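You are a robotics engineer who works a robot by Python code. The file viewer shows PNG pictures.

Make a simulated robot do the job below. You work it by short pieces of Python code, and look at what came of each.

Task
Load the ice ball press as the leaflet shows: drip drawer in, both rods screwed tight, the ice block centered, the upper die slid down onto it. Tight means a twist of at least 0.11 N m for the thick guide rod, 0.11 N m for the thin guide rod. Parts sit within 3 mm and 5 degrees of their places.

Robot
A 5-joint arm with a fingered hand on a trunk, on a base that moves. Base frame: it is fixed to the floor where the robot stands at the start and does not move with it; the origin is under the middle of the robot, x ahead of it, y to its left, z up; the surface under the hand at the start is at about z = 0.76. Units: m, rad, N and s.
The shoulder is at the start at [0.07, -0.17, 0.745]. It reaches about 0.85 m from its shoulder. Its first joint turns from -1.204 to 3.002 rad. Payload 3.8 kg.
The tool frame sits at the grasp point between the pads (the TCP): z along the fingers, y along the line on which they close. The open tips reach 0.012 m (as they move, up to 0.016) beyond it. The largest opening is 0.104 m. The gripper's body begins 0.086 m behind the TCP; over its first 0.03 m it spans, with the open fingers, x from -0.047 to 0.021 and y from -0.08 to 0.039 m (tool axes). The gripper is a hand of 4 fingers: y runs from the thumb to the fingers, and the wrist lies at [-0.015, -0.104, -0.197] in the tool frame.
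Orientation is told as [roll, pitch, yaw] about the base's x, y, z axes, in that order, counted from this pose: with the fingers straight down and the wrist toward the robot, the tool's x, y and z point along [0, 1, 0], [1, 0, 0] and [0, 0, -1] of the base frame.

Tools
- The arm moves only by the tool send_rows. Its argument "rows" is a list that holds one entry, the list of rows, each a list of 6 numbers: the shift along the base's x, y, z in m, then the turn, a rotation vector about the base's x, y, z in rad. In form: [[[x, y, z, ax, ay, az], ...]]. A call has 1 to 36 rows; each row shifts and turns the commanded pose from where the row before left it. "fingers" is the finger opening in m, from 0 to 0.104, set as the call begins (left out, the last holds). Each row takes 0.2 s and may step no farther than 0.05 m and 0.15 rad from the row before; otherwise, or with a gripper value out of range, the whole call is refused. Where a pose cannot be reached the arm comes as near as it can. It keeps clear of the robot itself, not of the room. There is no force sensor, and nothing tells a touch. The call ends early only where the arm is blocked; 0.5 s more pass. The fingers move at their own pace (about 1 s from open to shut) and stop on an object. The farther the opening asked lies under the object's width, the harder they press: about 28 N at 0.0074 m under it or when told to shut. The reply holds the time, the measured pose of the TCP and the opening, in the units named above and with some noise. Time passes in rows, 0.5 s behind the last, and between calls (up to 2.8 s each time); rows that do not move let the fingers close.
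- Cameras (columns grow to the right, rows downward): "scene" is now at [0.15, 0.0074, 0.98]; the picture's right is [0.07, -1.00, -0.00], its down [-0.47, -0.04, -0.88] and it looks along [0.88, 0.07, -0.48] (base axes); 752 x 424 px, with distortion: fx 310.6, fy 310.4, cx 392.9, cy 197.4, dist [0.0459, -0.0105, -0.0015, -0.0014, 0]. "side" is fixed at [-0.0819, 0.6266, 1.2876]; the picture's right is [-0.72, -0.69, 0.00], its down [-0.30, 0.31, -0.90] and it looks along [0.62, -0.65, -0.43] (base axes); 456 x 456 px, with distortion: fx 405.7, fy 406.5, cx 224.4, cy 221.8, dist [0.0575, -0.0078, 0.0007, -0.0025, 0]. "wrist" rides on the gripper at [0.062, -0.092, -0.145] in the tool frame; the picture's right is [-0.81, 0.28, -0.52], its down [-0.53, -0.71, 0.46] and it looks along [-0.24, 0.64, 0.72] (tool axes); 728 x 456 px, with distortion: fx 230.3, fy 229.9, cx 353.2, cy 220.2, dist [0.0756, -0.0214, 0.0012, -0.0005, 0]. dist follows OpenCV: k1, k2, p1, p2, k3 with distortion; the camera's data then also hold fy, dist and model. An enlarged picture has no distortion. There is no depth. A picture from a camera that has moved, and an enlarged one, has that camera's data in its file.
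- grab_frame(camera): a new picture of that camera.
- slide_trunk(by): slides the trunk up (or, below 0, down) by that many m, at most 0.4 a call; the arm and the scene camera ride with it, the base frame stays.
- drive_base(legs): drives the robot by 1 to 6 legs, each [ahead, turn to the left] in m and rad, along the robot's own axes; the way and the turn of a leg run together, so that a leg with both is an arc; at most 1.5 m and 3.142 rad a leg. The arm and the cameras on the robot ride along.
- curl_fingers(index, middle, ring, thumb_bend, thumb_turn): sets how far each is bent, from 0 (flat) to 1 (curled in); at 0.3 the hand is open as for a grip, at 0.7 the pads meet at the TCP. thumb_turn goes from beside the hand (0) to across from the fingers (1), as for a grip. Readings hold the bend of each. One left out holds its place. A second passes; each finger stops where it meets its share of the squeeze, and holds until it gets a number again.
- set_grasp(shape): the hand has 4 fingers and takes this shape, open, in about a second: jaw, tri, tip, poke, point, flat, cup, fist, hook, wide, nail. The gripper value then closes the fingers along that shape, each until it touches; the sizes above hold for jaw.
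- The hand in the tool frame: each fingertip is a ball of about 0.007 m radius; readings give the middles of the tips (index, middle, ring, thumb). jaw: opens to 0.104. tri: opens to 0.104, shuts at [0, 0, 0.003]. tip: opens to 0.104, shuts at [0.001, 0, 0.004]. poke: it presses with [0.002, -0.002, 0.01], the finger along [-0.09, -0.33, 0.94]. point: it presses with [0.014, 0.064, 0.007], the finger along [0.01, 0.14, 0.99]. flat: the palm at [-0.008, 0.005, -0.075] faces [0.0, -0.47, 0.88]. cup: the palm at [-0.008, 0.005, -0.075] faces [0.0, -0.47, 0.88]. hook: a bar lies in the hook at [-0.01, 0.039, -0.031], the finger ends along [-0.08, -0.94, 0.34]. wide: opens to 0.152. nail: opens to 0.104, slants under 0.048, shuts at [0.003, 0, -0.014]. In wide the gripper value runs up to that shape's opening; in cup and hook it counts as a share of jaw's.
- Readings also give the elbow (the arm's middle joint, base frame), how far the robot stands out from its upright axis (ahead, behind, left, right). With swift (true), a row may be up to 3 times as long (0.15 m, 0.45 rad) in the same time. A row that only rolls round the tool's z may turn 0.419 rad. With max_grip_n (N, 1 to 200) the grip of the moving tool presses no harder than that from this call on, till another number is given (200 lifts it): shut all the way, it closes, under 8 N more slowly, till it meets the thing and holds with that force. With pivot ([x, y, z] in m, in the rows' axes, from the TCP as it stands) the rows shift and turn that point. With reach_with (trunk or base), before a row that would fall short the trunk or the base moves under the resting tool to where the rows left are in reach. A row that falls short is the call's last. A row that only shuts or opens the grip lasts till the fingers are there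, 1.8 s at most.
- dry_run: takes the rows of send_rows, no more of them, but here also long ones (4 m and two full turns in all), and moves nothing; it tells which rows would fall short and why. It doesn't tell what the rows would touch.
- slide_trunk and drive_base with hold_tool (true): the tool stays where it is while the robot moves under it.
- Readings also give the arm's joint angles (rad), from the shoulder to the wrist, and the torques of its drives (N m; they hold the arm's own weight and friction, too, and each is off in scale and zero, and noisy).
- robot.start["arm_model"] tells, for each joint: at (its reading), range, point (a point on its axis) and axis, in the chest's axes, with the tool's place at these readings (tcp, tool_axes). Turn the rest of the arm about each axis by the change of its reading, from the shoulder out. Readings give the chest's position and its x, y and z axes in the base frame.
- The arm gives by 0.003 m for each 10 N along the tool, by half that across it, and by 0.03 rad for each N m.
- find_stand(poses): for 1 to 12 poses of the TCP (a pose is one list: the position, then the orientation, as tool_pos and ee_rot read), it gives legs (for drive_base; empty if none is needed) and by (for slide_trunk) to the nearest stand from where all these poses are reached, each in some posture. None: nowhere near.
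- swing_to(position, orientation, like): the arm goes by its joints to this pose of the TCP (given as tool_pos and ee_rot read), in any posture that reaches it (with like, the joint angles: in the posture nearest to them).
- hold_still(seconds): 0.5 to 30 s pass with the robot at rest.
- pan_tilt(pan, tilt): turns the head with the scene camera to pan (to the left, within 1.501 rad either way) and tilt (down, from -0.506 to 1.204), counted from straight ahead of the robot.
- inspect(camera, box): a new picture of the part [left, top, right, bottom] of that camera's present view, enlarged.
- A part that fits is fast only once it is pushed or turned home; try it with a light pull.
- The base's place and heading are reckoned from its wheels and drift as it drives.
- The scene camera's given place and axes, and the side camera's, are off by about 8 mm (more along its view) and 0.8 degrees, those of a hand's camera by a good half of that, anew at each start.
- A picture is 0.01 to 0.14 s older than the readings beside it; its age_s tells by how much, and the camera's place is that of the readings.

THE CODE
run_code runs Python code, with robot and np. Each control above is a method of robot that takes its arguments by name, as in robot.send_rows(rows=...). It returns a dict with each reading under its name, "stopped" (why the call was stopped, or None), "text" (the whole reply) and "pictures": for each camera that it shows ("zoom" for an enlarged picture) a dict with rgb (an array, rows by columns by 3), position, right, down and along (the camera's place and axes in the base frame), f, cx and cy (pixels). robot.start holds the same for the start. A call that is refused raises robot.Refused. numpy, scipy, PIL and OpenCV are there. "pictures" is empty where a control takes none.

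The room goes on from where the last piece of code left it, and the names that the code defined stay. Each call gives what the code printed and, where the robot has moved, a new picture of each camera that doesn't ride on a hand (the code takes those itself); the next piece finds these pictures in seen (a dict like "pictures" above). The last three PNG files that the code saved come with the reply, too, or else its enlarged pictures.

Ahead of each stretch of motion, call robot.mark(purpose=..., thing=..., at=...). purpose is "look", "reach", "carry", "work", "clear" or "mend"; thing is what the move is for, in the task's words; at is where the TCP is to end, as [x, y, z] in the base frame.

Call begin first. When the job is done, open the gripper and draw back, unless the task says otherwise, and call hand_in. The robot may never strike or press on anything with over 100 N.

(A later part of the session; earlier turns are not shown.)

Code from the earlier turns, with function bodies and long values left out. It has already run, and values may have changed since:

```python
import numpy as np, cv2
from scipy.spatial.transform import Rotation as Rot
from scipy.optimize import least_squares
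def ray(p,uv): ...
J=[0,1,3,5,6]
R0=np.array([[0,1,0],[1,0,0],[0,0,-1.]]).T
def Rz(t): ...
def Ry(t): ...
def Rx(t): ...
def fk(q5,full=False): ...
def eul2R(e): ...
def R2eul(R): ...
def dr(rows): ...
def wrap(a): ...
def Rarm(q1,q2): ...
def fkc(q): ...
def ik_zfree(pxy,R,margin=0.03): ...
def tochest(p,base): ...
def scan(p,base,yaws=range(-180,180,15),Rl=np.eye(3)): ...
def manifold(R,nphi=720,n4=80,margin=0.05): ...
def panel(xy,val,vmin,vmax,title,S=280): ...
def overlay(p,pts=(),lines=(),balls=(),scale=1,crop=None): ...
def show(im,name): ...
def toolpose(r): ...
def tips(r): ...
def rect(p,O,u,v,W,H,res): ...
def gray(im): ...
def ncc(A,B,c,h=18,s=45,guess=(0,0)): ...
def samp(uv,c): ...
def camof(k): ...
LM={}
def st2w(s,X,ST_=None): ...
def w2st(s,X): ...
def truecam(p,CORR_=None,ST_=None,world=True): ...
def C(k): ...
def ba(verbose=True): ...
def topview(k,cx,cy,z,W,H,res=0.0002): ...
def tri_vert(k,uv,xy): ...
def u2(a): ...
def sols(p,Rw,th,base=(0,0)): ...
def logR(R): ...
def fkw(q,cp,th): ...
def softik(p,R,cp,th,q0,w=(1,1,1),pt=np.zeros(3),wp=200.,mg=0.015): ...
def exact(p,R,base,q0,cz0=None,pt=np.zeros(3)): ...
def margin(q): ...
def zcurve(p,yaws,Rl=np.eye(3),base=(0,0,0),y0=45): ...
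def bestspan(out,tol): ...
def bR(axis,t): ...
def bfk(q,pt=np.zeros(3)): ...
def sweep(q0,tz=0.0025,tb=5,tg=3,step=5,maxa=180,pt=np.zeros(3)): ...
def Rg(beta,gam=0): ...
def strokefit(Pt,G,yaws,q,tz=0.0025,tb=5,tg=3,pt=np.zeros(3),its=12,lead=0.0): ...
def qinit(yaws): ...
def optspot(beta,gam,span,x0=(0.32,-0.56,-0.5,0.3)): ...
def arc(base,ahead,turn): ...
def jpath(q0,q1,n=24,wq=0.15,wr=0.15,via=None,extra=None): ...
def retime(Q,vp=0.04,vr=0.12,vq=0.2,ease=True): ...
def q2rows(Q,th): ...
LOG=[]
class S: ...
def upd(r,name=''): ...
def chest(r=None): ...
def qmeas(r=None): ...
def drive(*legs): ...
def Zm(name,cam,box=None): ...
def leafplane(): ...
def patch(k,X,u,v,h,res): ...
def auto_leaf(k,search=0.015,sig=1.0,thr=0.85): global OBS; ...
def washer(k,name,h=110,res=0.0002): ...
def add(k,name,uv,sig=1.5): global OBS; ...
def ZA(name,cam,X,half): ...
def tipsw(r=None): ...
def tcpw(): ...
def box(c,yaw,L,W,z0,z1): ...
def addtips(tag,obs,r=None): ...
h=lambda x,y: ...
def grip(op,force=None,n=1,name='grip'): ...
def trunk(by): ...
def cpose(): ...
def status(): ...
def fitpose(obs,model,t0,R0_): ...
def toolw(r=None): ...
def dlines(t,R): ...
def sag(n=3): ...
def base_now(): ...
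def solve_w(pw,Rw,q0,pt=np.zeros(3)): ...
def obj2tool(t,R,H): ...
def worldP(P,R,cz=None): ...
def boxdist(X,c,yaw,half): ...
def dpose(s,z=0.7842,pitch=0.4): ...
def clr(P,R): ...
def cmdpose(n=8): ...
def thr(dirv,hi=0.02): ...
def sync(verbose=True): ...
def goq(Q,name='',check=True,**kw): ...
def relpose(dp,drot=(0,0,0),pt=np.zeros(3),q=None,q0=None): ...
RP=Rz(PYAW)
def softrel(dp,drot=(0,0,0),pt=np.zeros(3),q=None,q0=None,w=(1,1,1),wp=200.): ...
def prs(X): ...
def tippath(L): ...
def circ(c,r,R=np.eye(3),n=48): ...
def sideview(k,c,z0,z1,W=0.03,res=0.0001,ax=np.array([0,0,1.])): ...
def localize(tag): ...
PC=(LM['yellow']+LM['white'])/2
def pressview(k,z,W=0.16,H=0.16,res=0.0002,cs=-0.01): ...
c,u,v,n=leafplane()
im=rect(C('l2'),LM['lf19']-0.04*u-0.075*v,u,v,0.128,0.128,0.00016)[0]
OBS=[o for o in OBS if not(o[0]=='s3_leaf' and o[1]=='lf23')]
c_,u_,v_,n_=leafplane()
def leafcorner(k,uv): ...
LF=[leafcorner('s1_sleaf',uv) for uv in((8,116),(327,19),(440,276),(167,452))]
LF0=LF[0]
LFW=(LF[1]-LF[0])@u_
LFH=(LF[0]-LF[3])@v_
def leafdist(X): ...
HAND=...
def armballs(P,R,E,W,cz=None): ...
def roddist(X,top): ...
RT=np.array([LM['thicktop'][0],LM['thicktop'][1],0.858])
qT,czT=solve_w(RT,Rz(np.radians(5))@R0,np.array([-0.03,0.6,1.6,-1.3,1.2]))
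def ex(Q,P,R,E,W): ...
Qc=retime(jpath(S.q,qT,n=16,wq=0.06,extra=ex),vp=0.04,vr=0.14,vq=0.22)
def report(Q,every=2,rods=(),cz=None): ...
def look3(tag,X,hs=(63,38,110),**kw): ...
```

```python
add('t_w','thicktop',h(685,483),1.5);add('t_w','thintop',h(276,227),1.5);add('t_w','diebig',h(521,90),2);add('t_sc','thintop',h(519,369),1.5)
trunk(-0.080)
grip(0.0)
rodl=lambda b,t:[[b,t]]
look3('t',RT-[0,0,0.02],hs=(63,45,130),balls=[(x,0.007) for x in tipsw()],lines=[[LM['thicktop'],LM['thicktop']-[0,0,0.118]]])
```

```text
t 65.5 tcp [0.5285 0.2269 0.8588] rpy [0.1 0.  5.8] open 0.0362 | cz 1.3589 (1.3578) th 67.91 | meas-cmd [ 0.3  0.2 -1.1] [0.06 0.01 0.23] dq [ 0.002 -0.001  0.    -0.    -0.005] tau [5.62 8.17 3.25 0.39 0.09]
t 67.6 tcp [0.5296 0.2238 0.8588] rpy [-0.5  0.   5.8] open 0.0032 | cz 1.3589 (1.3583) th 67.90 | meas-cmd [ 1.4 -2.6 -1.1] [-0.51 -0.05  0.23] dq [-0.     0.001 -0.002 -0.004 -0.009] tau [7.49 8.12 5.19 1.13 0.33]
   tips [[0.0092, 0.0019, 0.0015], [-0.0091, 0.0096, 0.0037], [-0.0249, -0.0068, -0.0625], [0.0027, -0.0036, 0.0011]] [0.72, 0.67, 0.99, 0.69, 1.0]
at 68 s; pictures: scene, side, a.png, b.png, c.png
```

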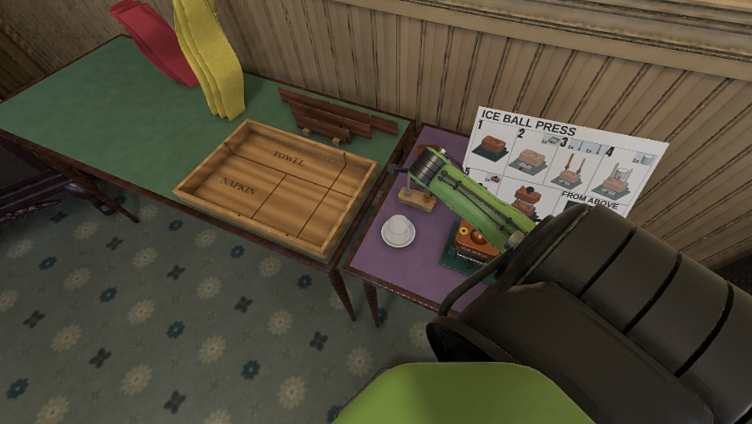

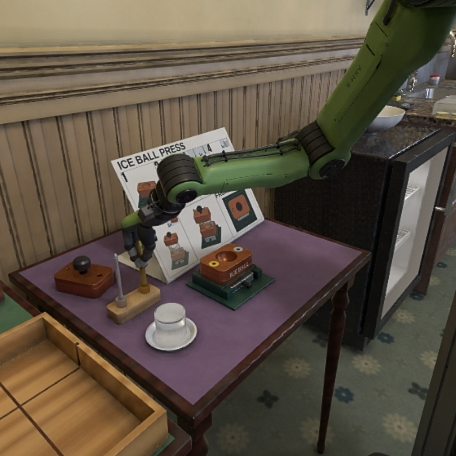

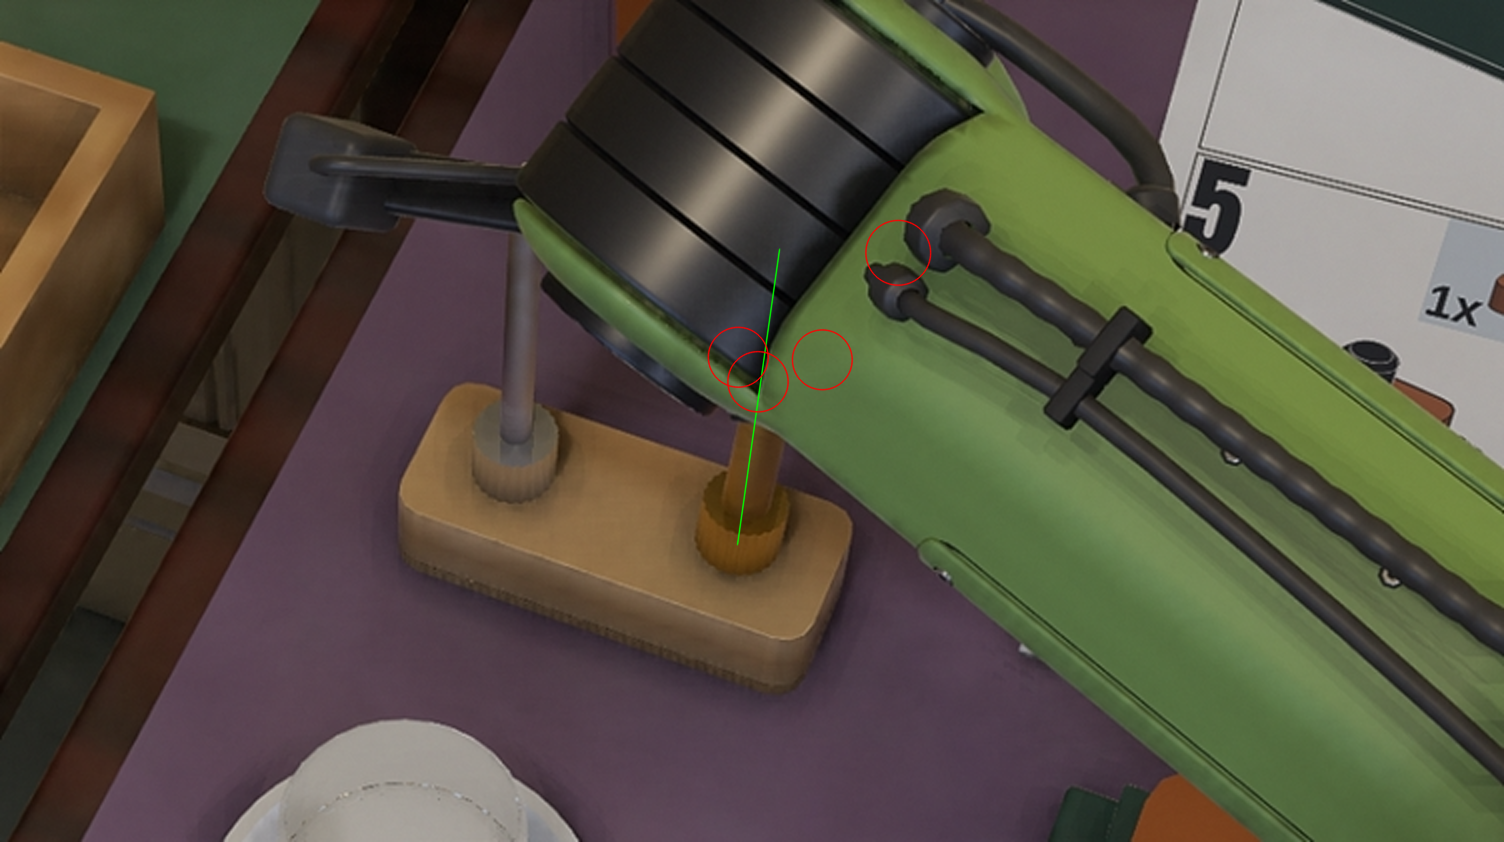

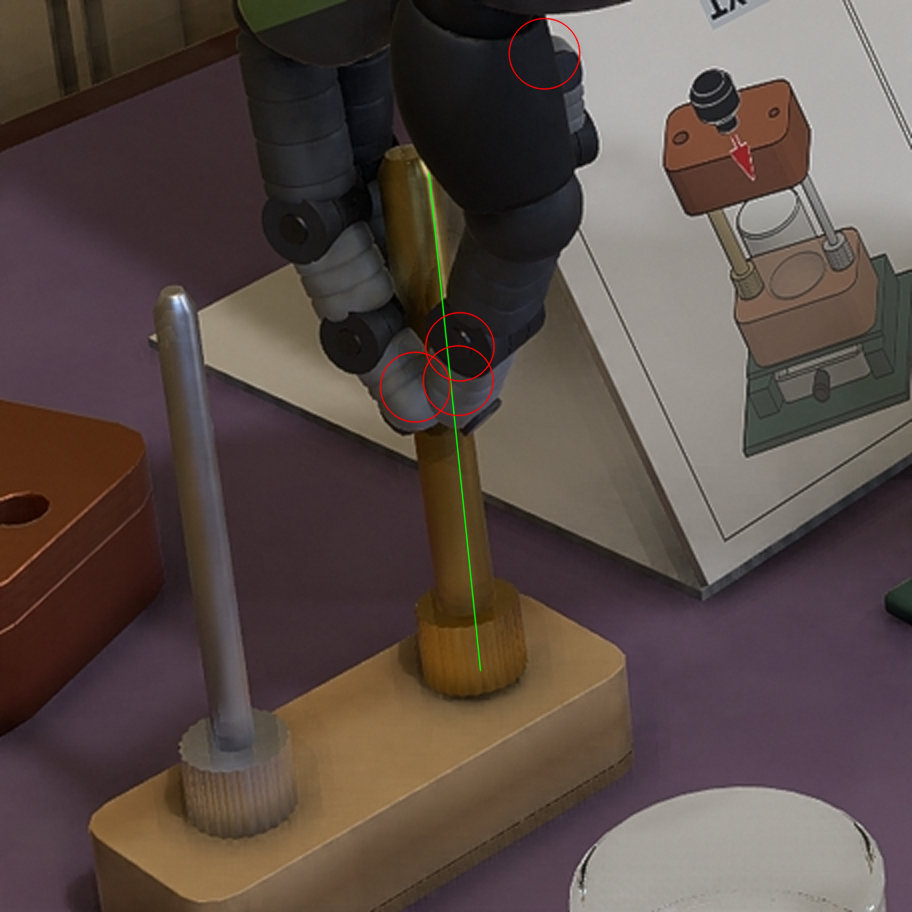

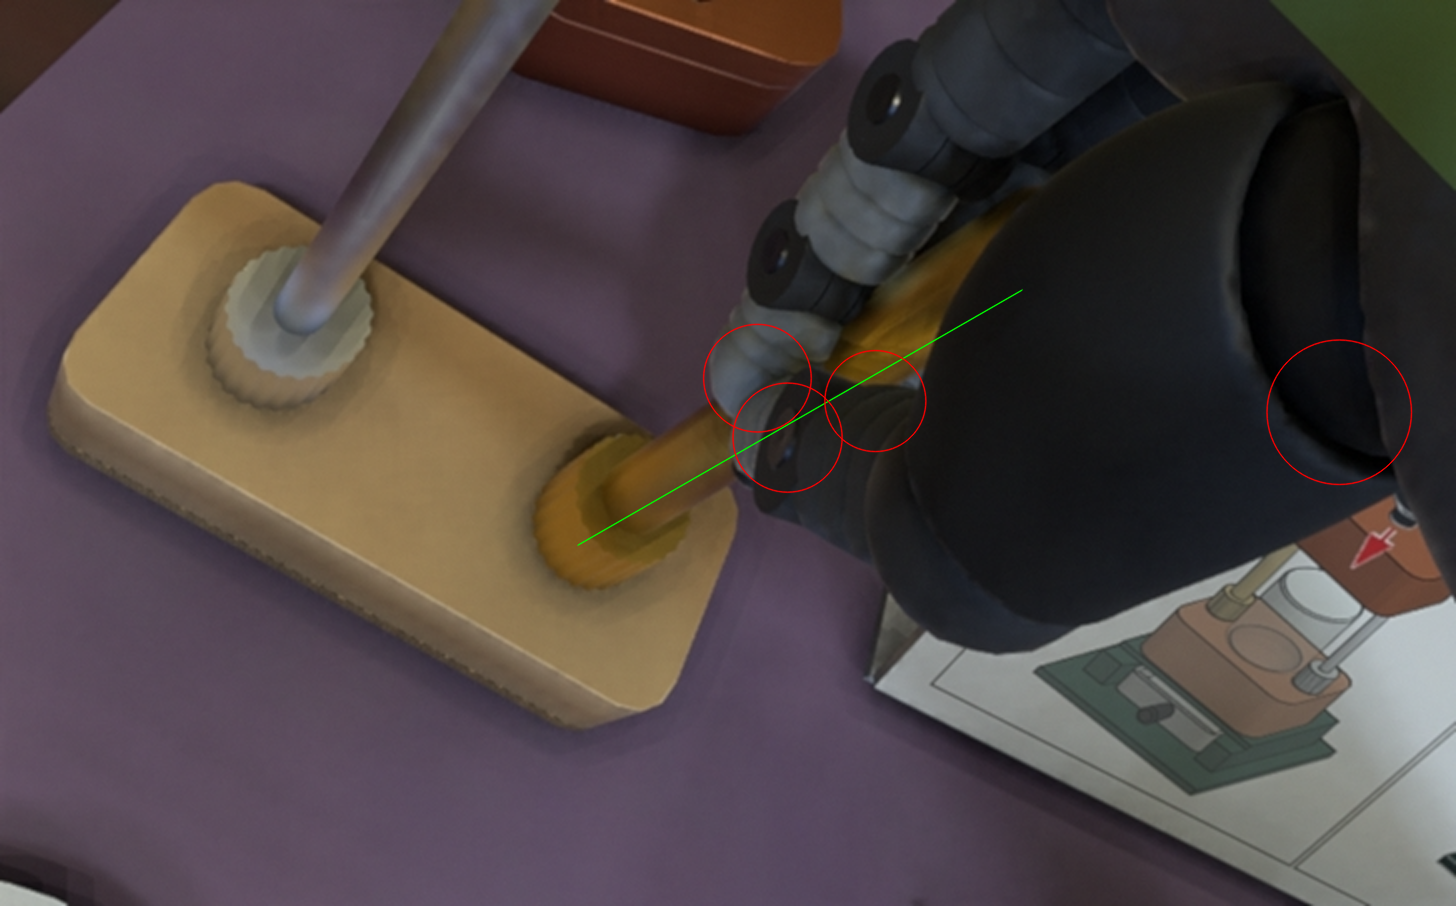

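```python
def fitaxis(edges,c0,extra=(),a0=np.array([0,0,1.]),verbose=True):
    """edges: (picture, uv, radius) on the outline; returns the point at the height of c0 and the unit axis"""
    rs=[(ray(C(k),uv),r) for k,uv,r in edges];sg=[]
    for (o,d),r in rs:
        n=np.cross(d,a0);n/=np.linalg.norm(n);sg.append(np.sign((o-c0)@n))
    def un(v): a=np.array([v[2],v[3],1.]);return np.array([v[0],v[1],c0[2]]),a/np.linalg.norm(a)
    def f(v):
        c,a=un(v);out=[]
        for ((o,d),r),s in zip(rs,sg):
            n=np.cross(d,a);n/=np.linalg.norm(n);out.append(((o-c)@n-s*r)*1000)
        return np.array(out)
    s=least_squares(f,[c0[0],c0[1],a0[0]/a0[2],a0[1]/a0[2]],x_scale=[.001,.001,.01,.01])
    if verbose:print('res',s.fun.round(2))
    return un(s.x)
E_=[('t_sd',h(381,190),.006),('t_sd',h(394,290),.006),('t_sd',h(417,470),.006),('t_sd',h(433,590),.006),('t_sd',h(477,460),.006),('t_sd',h(493,575),.006),
    ('t_w',h(655,434),.006),('t_w',h(708,404),.006),('t_w',h(670,521),.006),('t_w',h(730,489),.006),('t_w',h(900,272),.006),('t_w',h(1000,207),.006),
    ('t_sc',h(735,430),.006),('t_sc',h(728,480),.006),('t_sc',h(782,445),.006),('t_sc',h(776,485),.006)]
c,a=fitaxis(E_,RT+[0.004,0,0],a0=np.array([0.05,0,1]));p,Rt=toolw();print(c,np.degrees(a[:2]),'tool',Rt.T@(c-p),np.degrees(Rt.T@a))
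T=tipsw();print('tip to axis',np.linalg.norm(np.cross(T-c,a),axis=1))
Zm('t_w2','wrist',[300,180,420,260]);show(overlay(C('t_w2'),scale=2),'a.png')
ZA('t_sd2','side',RT,22);show(overlay(C('t_sd2'),scale=2),'b.png')
```

```text
res [-0.16 -0.1  -0.07  0.08  0.08  0.53 -0.69  0.09 -0.22  0.12 -0.    0.3   0.07  0.28 -0.27 -0.02]
[0.5379 0.2195 0.858 ] [ 1.9772 -0.2093] tool [0.0016 0.0046 0.0008] [ -0.9041   1.9499 -57.2555]
tip to axis [0.008  0.0119 0.0289 0.0082]
at 68 s; pictures: a.png, b.png
```

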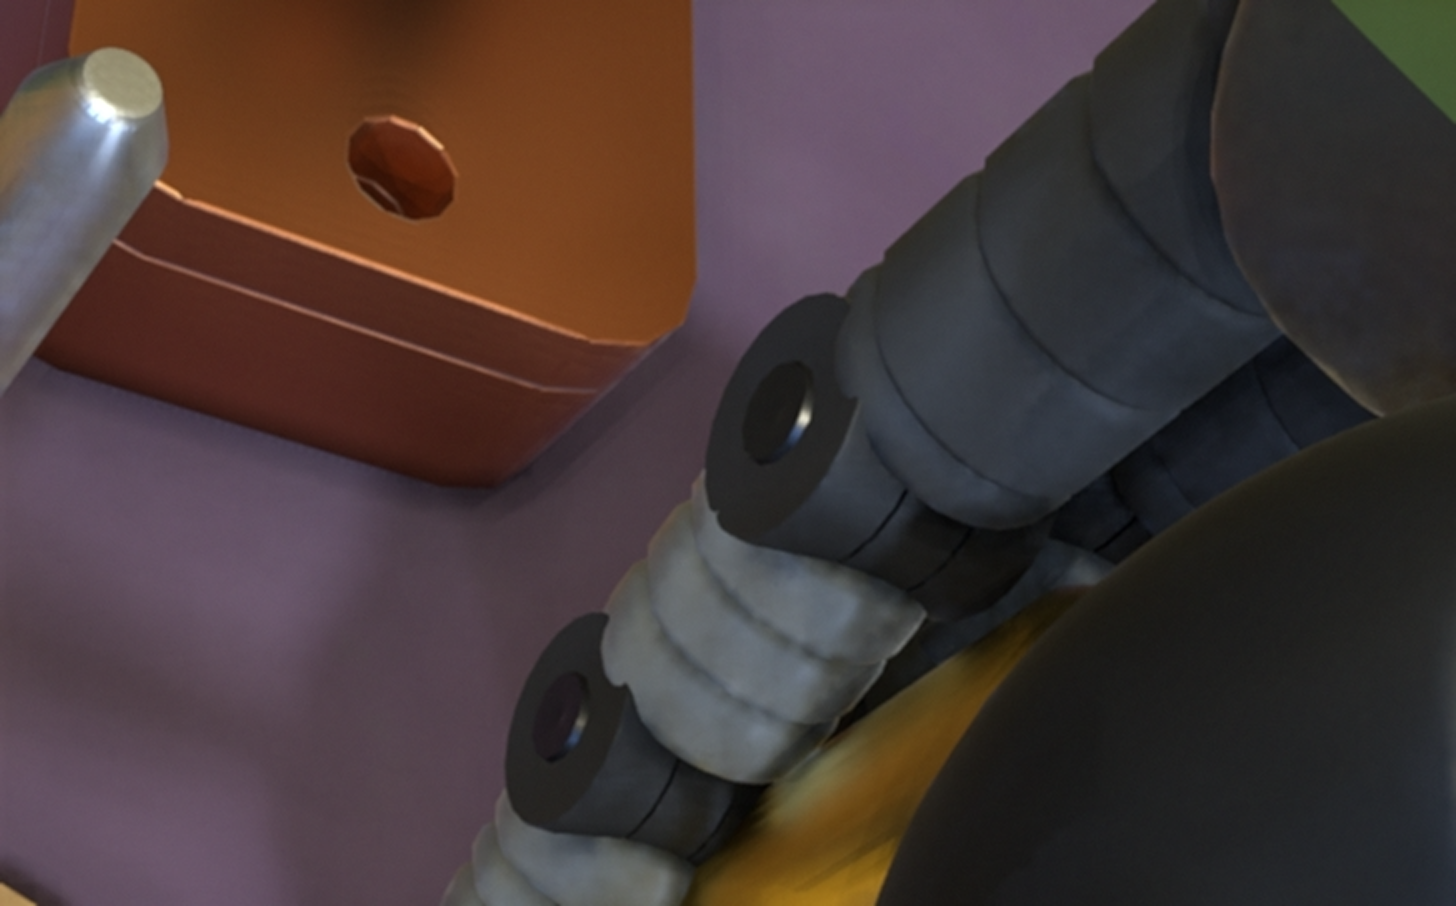

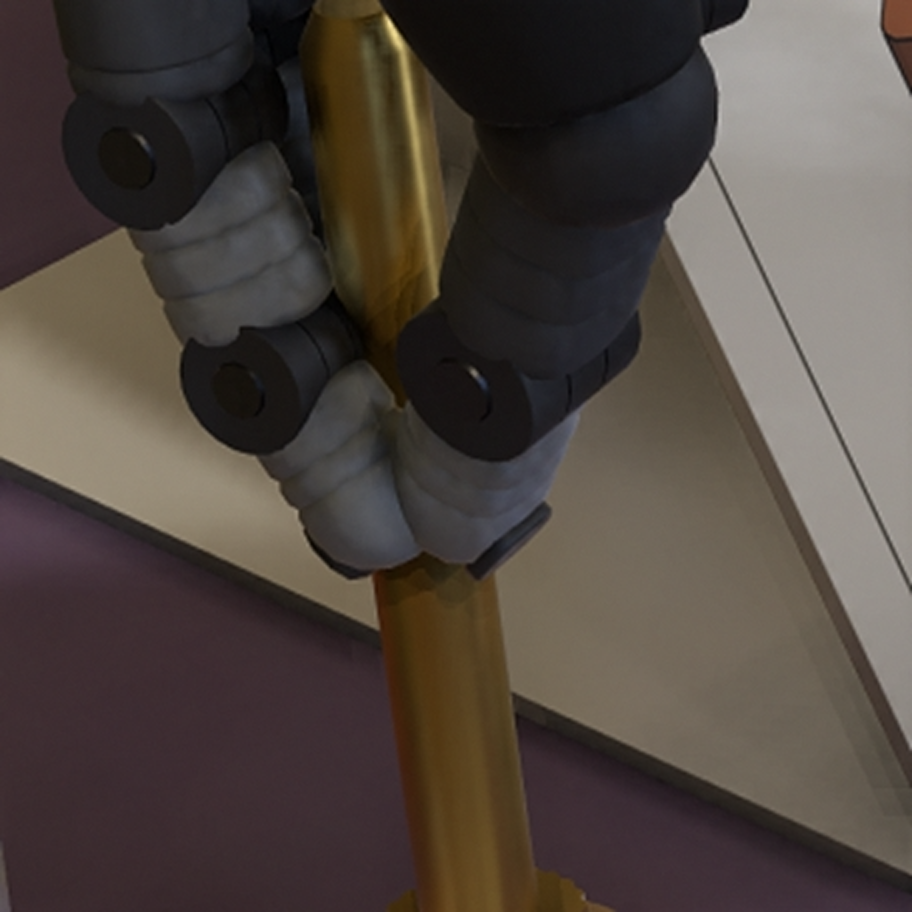

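```python
def wrench(r0,r1,pt=np.zeros(3),q=None):
    q=qmeas(r1) if q is None else q;P,R,Jm,_,_=bfk(q[None],pt);Jt=Jm[0].T;dt=(np.array(r1['joint torques'])-np.array(r0['joint torques']))[J]
    w=1/np.array([0.5,0.5,0.3,0.08,0.04]);f=np.linalg.lstsq(Jt[:,:3]*w[:,None],dt*w,rcond=None)[0]
    return R[0].T@f,dt-Jt[:,:3]@f
print(wrench(LOG[-2][1],LOG[-1][1]))
print(wrench(LOG[-3][1],LOG[-1][1]))
print([ (n,r['joint torques']) for n,r in LOG[-3:]])
```

```text
(array([ 3.3756, -0.5759, -2.7687]), array([-0.4988,  0.1741,  0.114 , -0.0506,  0.1031]))
(array([ 4.2961, -1.9646, -2.2151]), array([-0.7929,  0.2812,  0.1808, -0.0584,  0.1322]))
[('to thick rod', [6.04, 9.03, 0.83, 2.98, 0.07, 0.33, 0.05]), ('trunk', [5.62, 8.17, 0.67, 3.25, 0.02, 0.39, 0.09]), ('grip', [7.49, 8.12, 0.69, 5.19, 0.03, 1.13, 0.33])]
at 68 s; pictures: none, as the robot has not moved
```

```python
robot.mark(purpose='mend',thing='thick guide rod',at=S.r['tool_pos'])
grip(0.024,name='ease');r_free=S.r
grip(0.0,10)
print(wrench(r_free,S.r))
look3('t',RT-[0,0,0.02],hs=(63,45,130),balls=[(x,0.007) for x in tipsw()],lines=[[LM['thicktop'],LM['thicktop']-[0,0,0.118]]])
import os;os.remove('a.png')
```

```text
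t 68.9 tcp [0.5284 0.2266 0.8581] rpy [0.  0.1 5.7] open 0.0248 | cz 1.3589 (1.3575) th 67.90 | meas-cmd [ 0.2 -0.  -1.8] [-0.01  0.06  0.17] dq [ 0.002 -0.001 -0.004  0.003 -0.005] tau [5.1  8.82 3.2  0.27 0.11]
   tips [[0.0097, 0.0196, 0.0039], [-0.0092, 0.0195, 0.0046], [-0.0251, -0.007, -0.0548], [0.0001, -0.02, 0.0039]] [0.6, 0.6, 0.95, 0.6, 1.0]
t 70.7 tcp [0.5284 0.2262 0.8577] rpy [-0.1  0.1  5.7] open 0.0001 | cz 1.3589 (1.3575) th 67.90 | meas-cmd [ 0.1 -0.5 -2.2] [-0.12  0.05  0.17] dq [ 0.002 -0.002 -0.004  0.003 -0.005] tau [5.9  8.5  3.47 0.28 0.1 ]
   tips [[0.0086, 0.0029, 0.0037], [-0.0092, 0.0083, 0.0043], [-0.025, -0.0074, -0.0611], [-0.0007, -0.012, 0.0023]] [0.69, 0.69, 0.99, 0.68, 1.0]
(array([ 0.1384, -0.8632, -1.0411]), array([ 0.5566, -0.2075, -0.1249, -0.014 , -0.0139]))
at 71 s; pictures: scene, side, b.png, c.png
```

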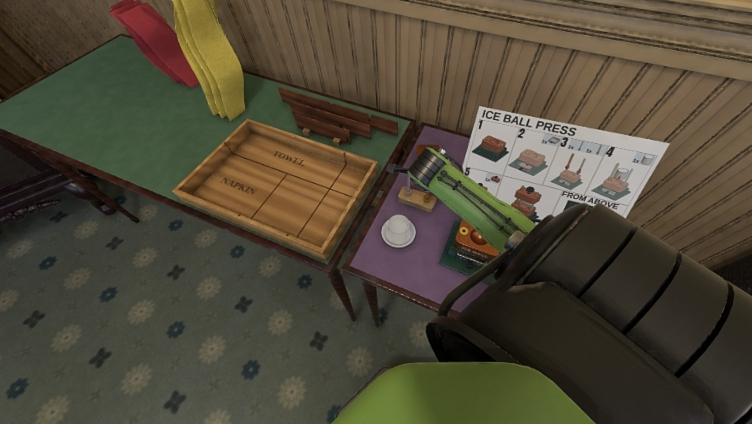

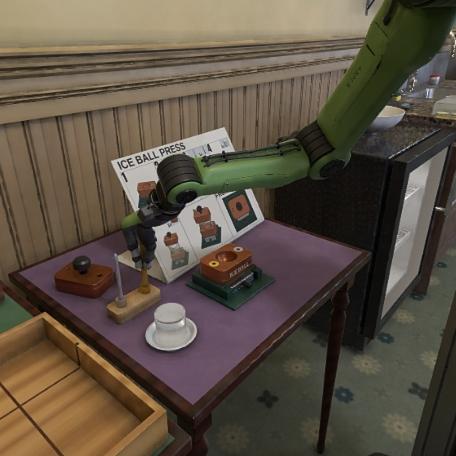

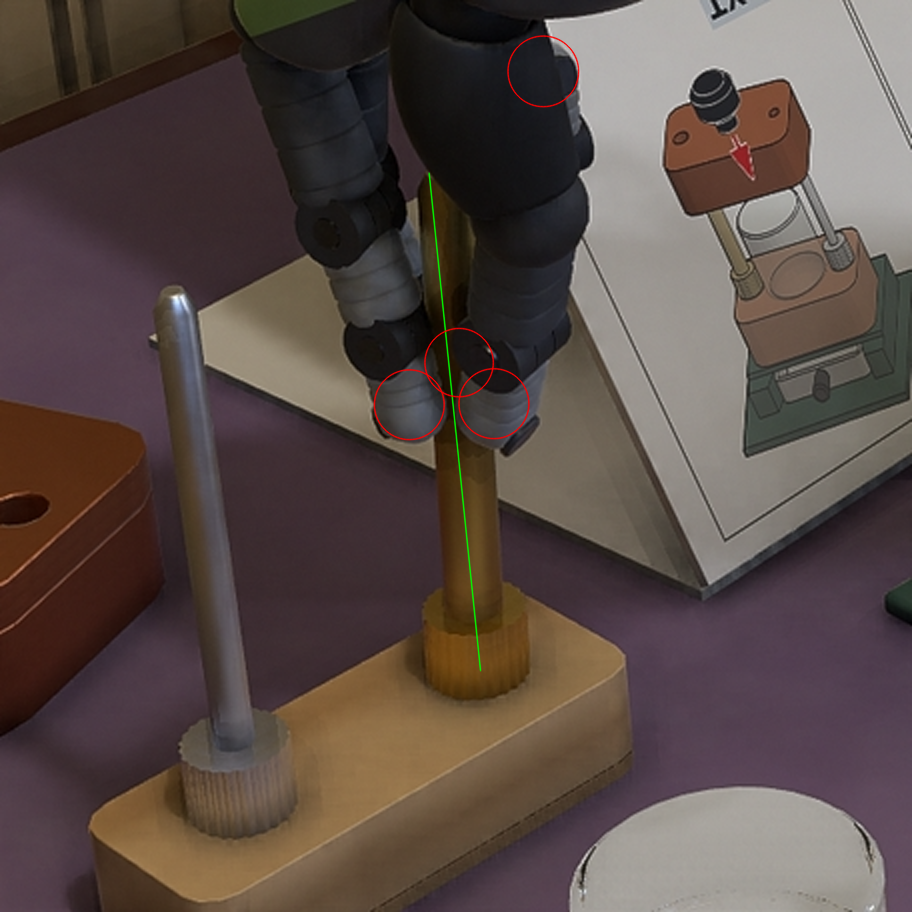

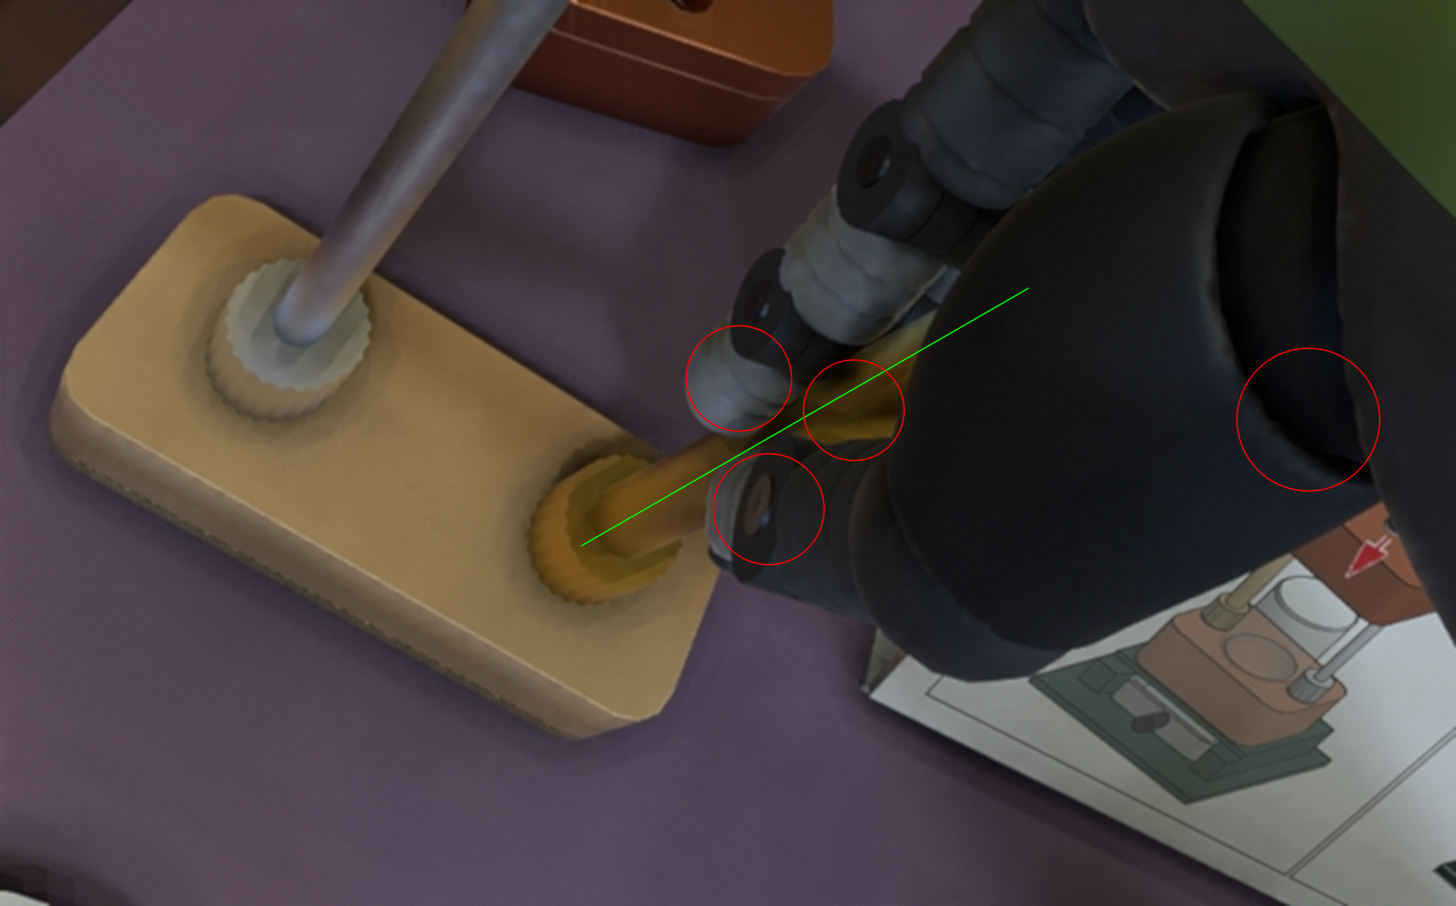

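```python
robot.mark(purpose='carry',thing='thick guide rod',at=[0.458,0.088,0.90])
trunk(0.072);print(S.r['fingertips'])
Xs=tcpw()-[0,0,0.06]
ZA('u_sc','scene',Xs,63);ZA('u_sd','side',tcpw()-[0,0,0.025],38);ZA('u_w','wrist',tcpw()-[0,0,0.04],70)
for s,n,sc in(('_sc','a.png',1),('_sd','b.png',3),('_w','c.png',2)):show(overlay(C('u'+s),scale=sc),n)
```

```text
t 72.0 tcp [0.529 0.226 0.929] rpy [-0.1  0.1  5.7] open 0.0033 | cz 1.4309 (1.4297) th 67.90 | meas-cmd [ 0.7 -0.6 -2.9] [-0.12  0.05  0.17] dq [-0.    -0.001 -0.002  0.003 -0.003] tau [5.76 9.56 3.96 0.22 0.1 ]
[[0.0087, 0.0055, 0.0032], [-0.0088, 0.0087, 0.0034], [-0.0257, -0.0034, -0.0661], [0.0, -0.0093, 0.0031]]
at 72 s; pictures: scene, side, a.png, b.png, c.png
```

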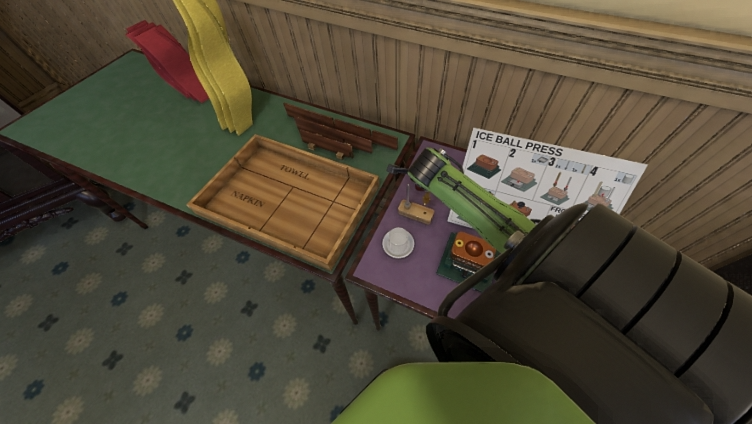

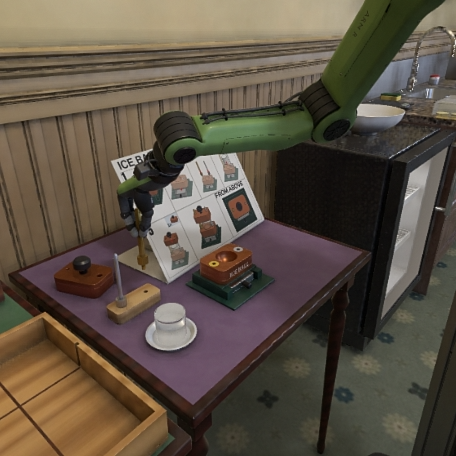

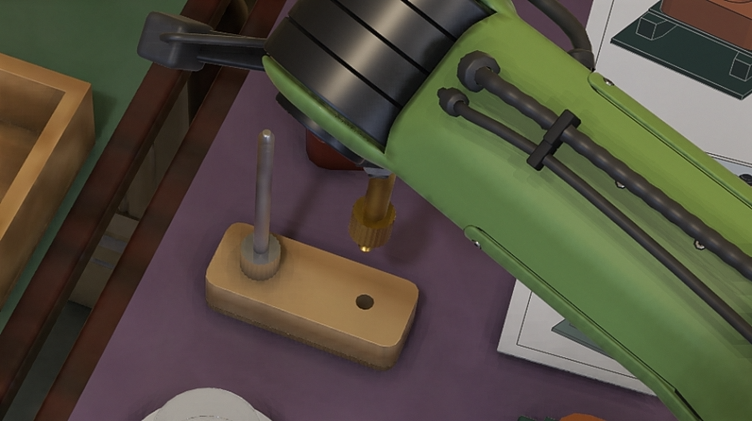

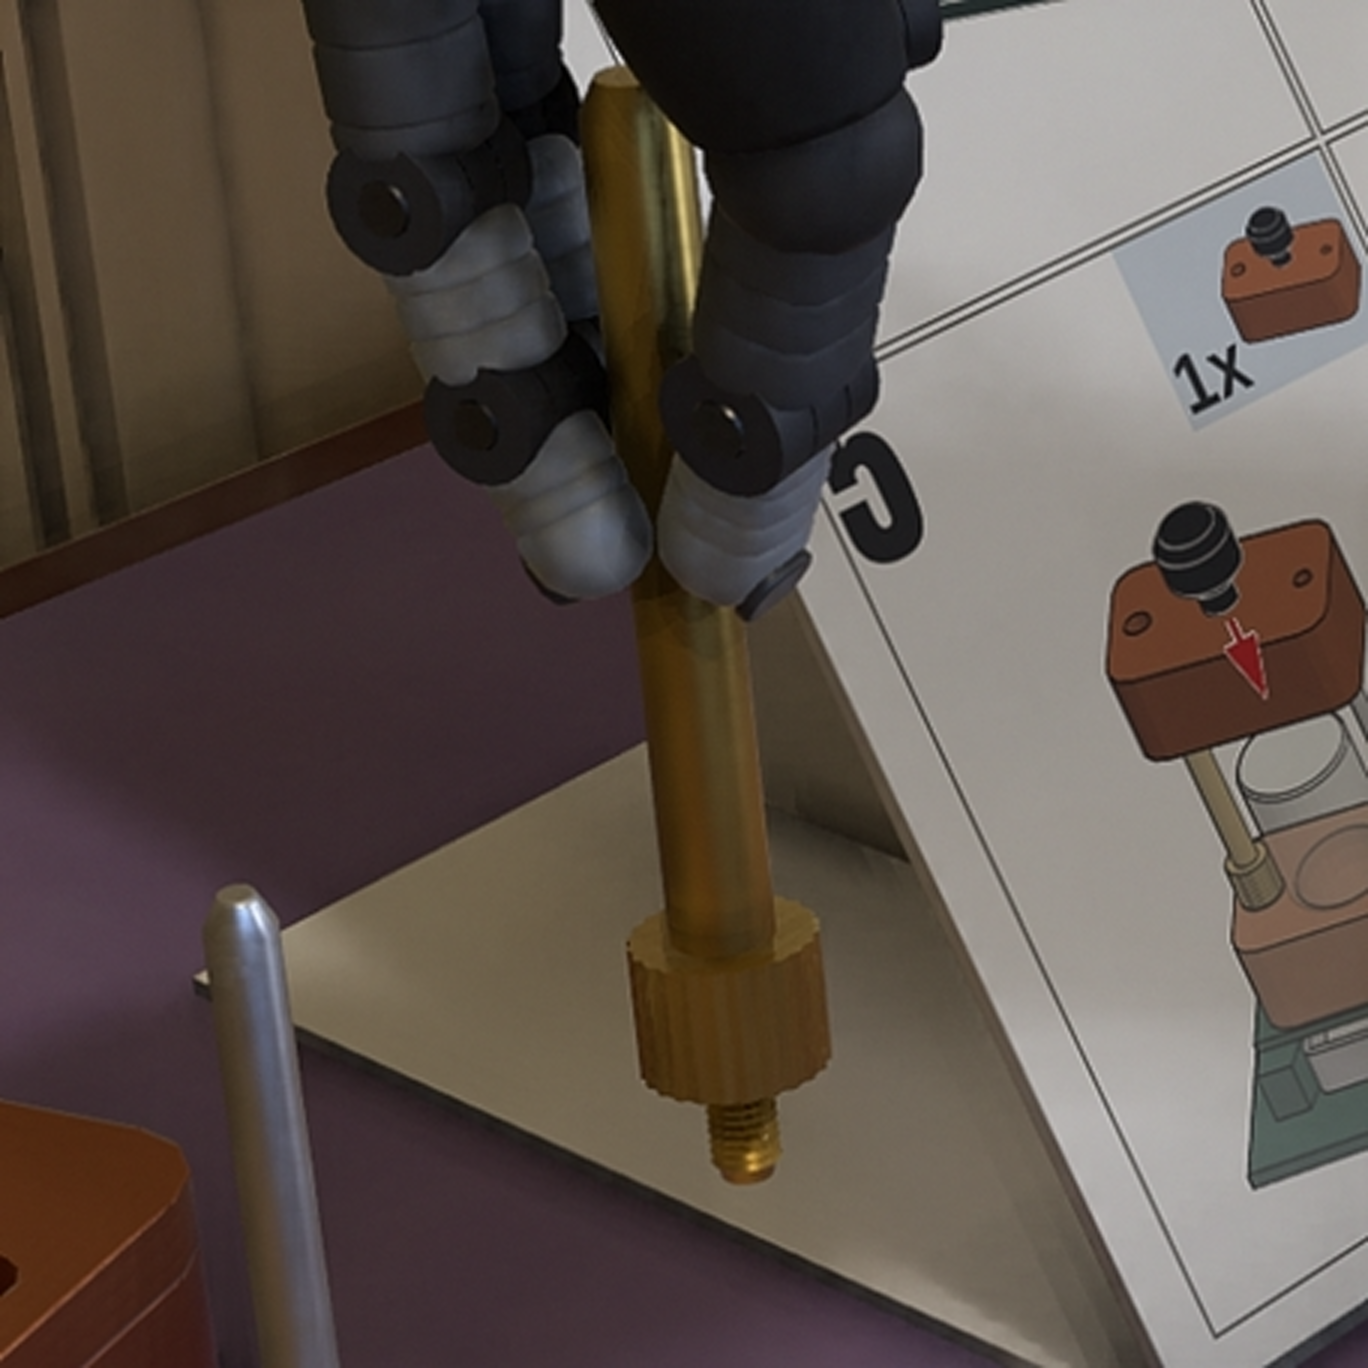

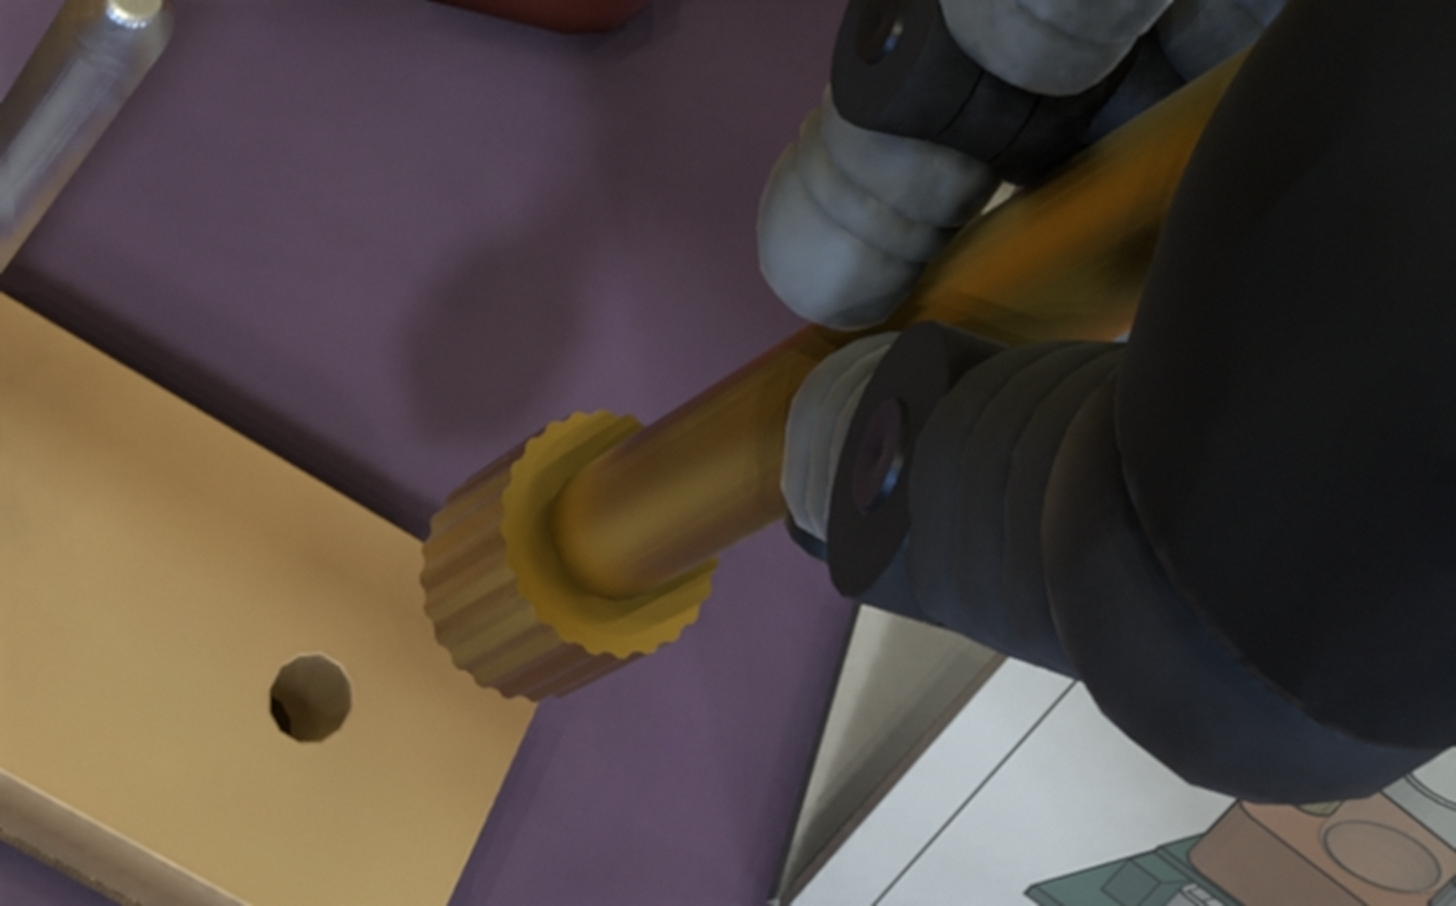

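```python
t3=lambda x,y:((x+0.5)/3-0.5,(y+0.5)/3-0.5)
E_=[('u_sd',t3(584,140),.006),('u_sd',t3(600,300),.006),('u_sd',t3(637,640),.006),('u_sd',t3(665,900),.006),('u_sd',t3(701,190),.006),('u_sd',t3(749,650),.006),('u_sd',t3(773,890),.006),
    ('u_w',h(650,424),.006),('u_w',h(800,330),.006),('u_w',h(720,551),.006),('u_w',h(780,518),.006),('u_w',h(1040,184),.006),('u_w',h(1240,53),.006),
    ('u_sc',(368,183),.006),('u_sc',(365,208),.006),('u_sc',(394,183),.006),('u_sc',(389,211),.006)]
p,Rt=toolw();c,a=fitaxis(E_,p);print(c,np.degrees(a[:2]),'tool',Rt.T@(c-p),np.degrees(Rt.T@a))
def along(k,uv,c,a):
    o,d=ray(C(k),uv);M=np.c_[a,-d];s=np.linalg.lstsq(M,o-c,rcond=None)[0];return s[0]
stop=along('u_sd',t3(625,76),c,a);print('top',stop)
def rodlines(b,a,r=0.006,stub=0.013):
    R=Rot.align_vectors([a],[[0,0,1.]])[0].as_matrix()
    return [circ(b,0.0105,R),circ(b+0.016*a,0.0105,R),circ(b+0.016*a,r,R),circ(b-stub*a,0.003,R),circ(b+0.118*a,r-0.002,R)]
b=c+a*(stop-0.118)
for s,n,sc in(('_sc','a.png',2),('_sd','b.png',3),('_w','c.png',2)):show(overlay(C('u'+s),scale=sc,lines=rodlines(b,a)),n)
```

```text
res [ 0.24  0.17  0.33  0.43 -0.09  0.28  0.37 -0.34 -0.3  -0.36 -0.5  -0.   -0.28 -0.07  0.06  0.23 -0.14]
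[0.5312 0.22   0.929 ] [-0.2749  0.0348] tool [ 0.0004 -0.0017  0.    ] [ -0.0552  -0.328  -57.2948]
top 0.04921012589962587
at 72 s; pictures: a.png, b.png, c.png
```

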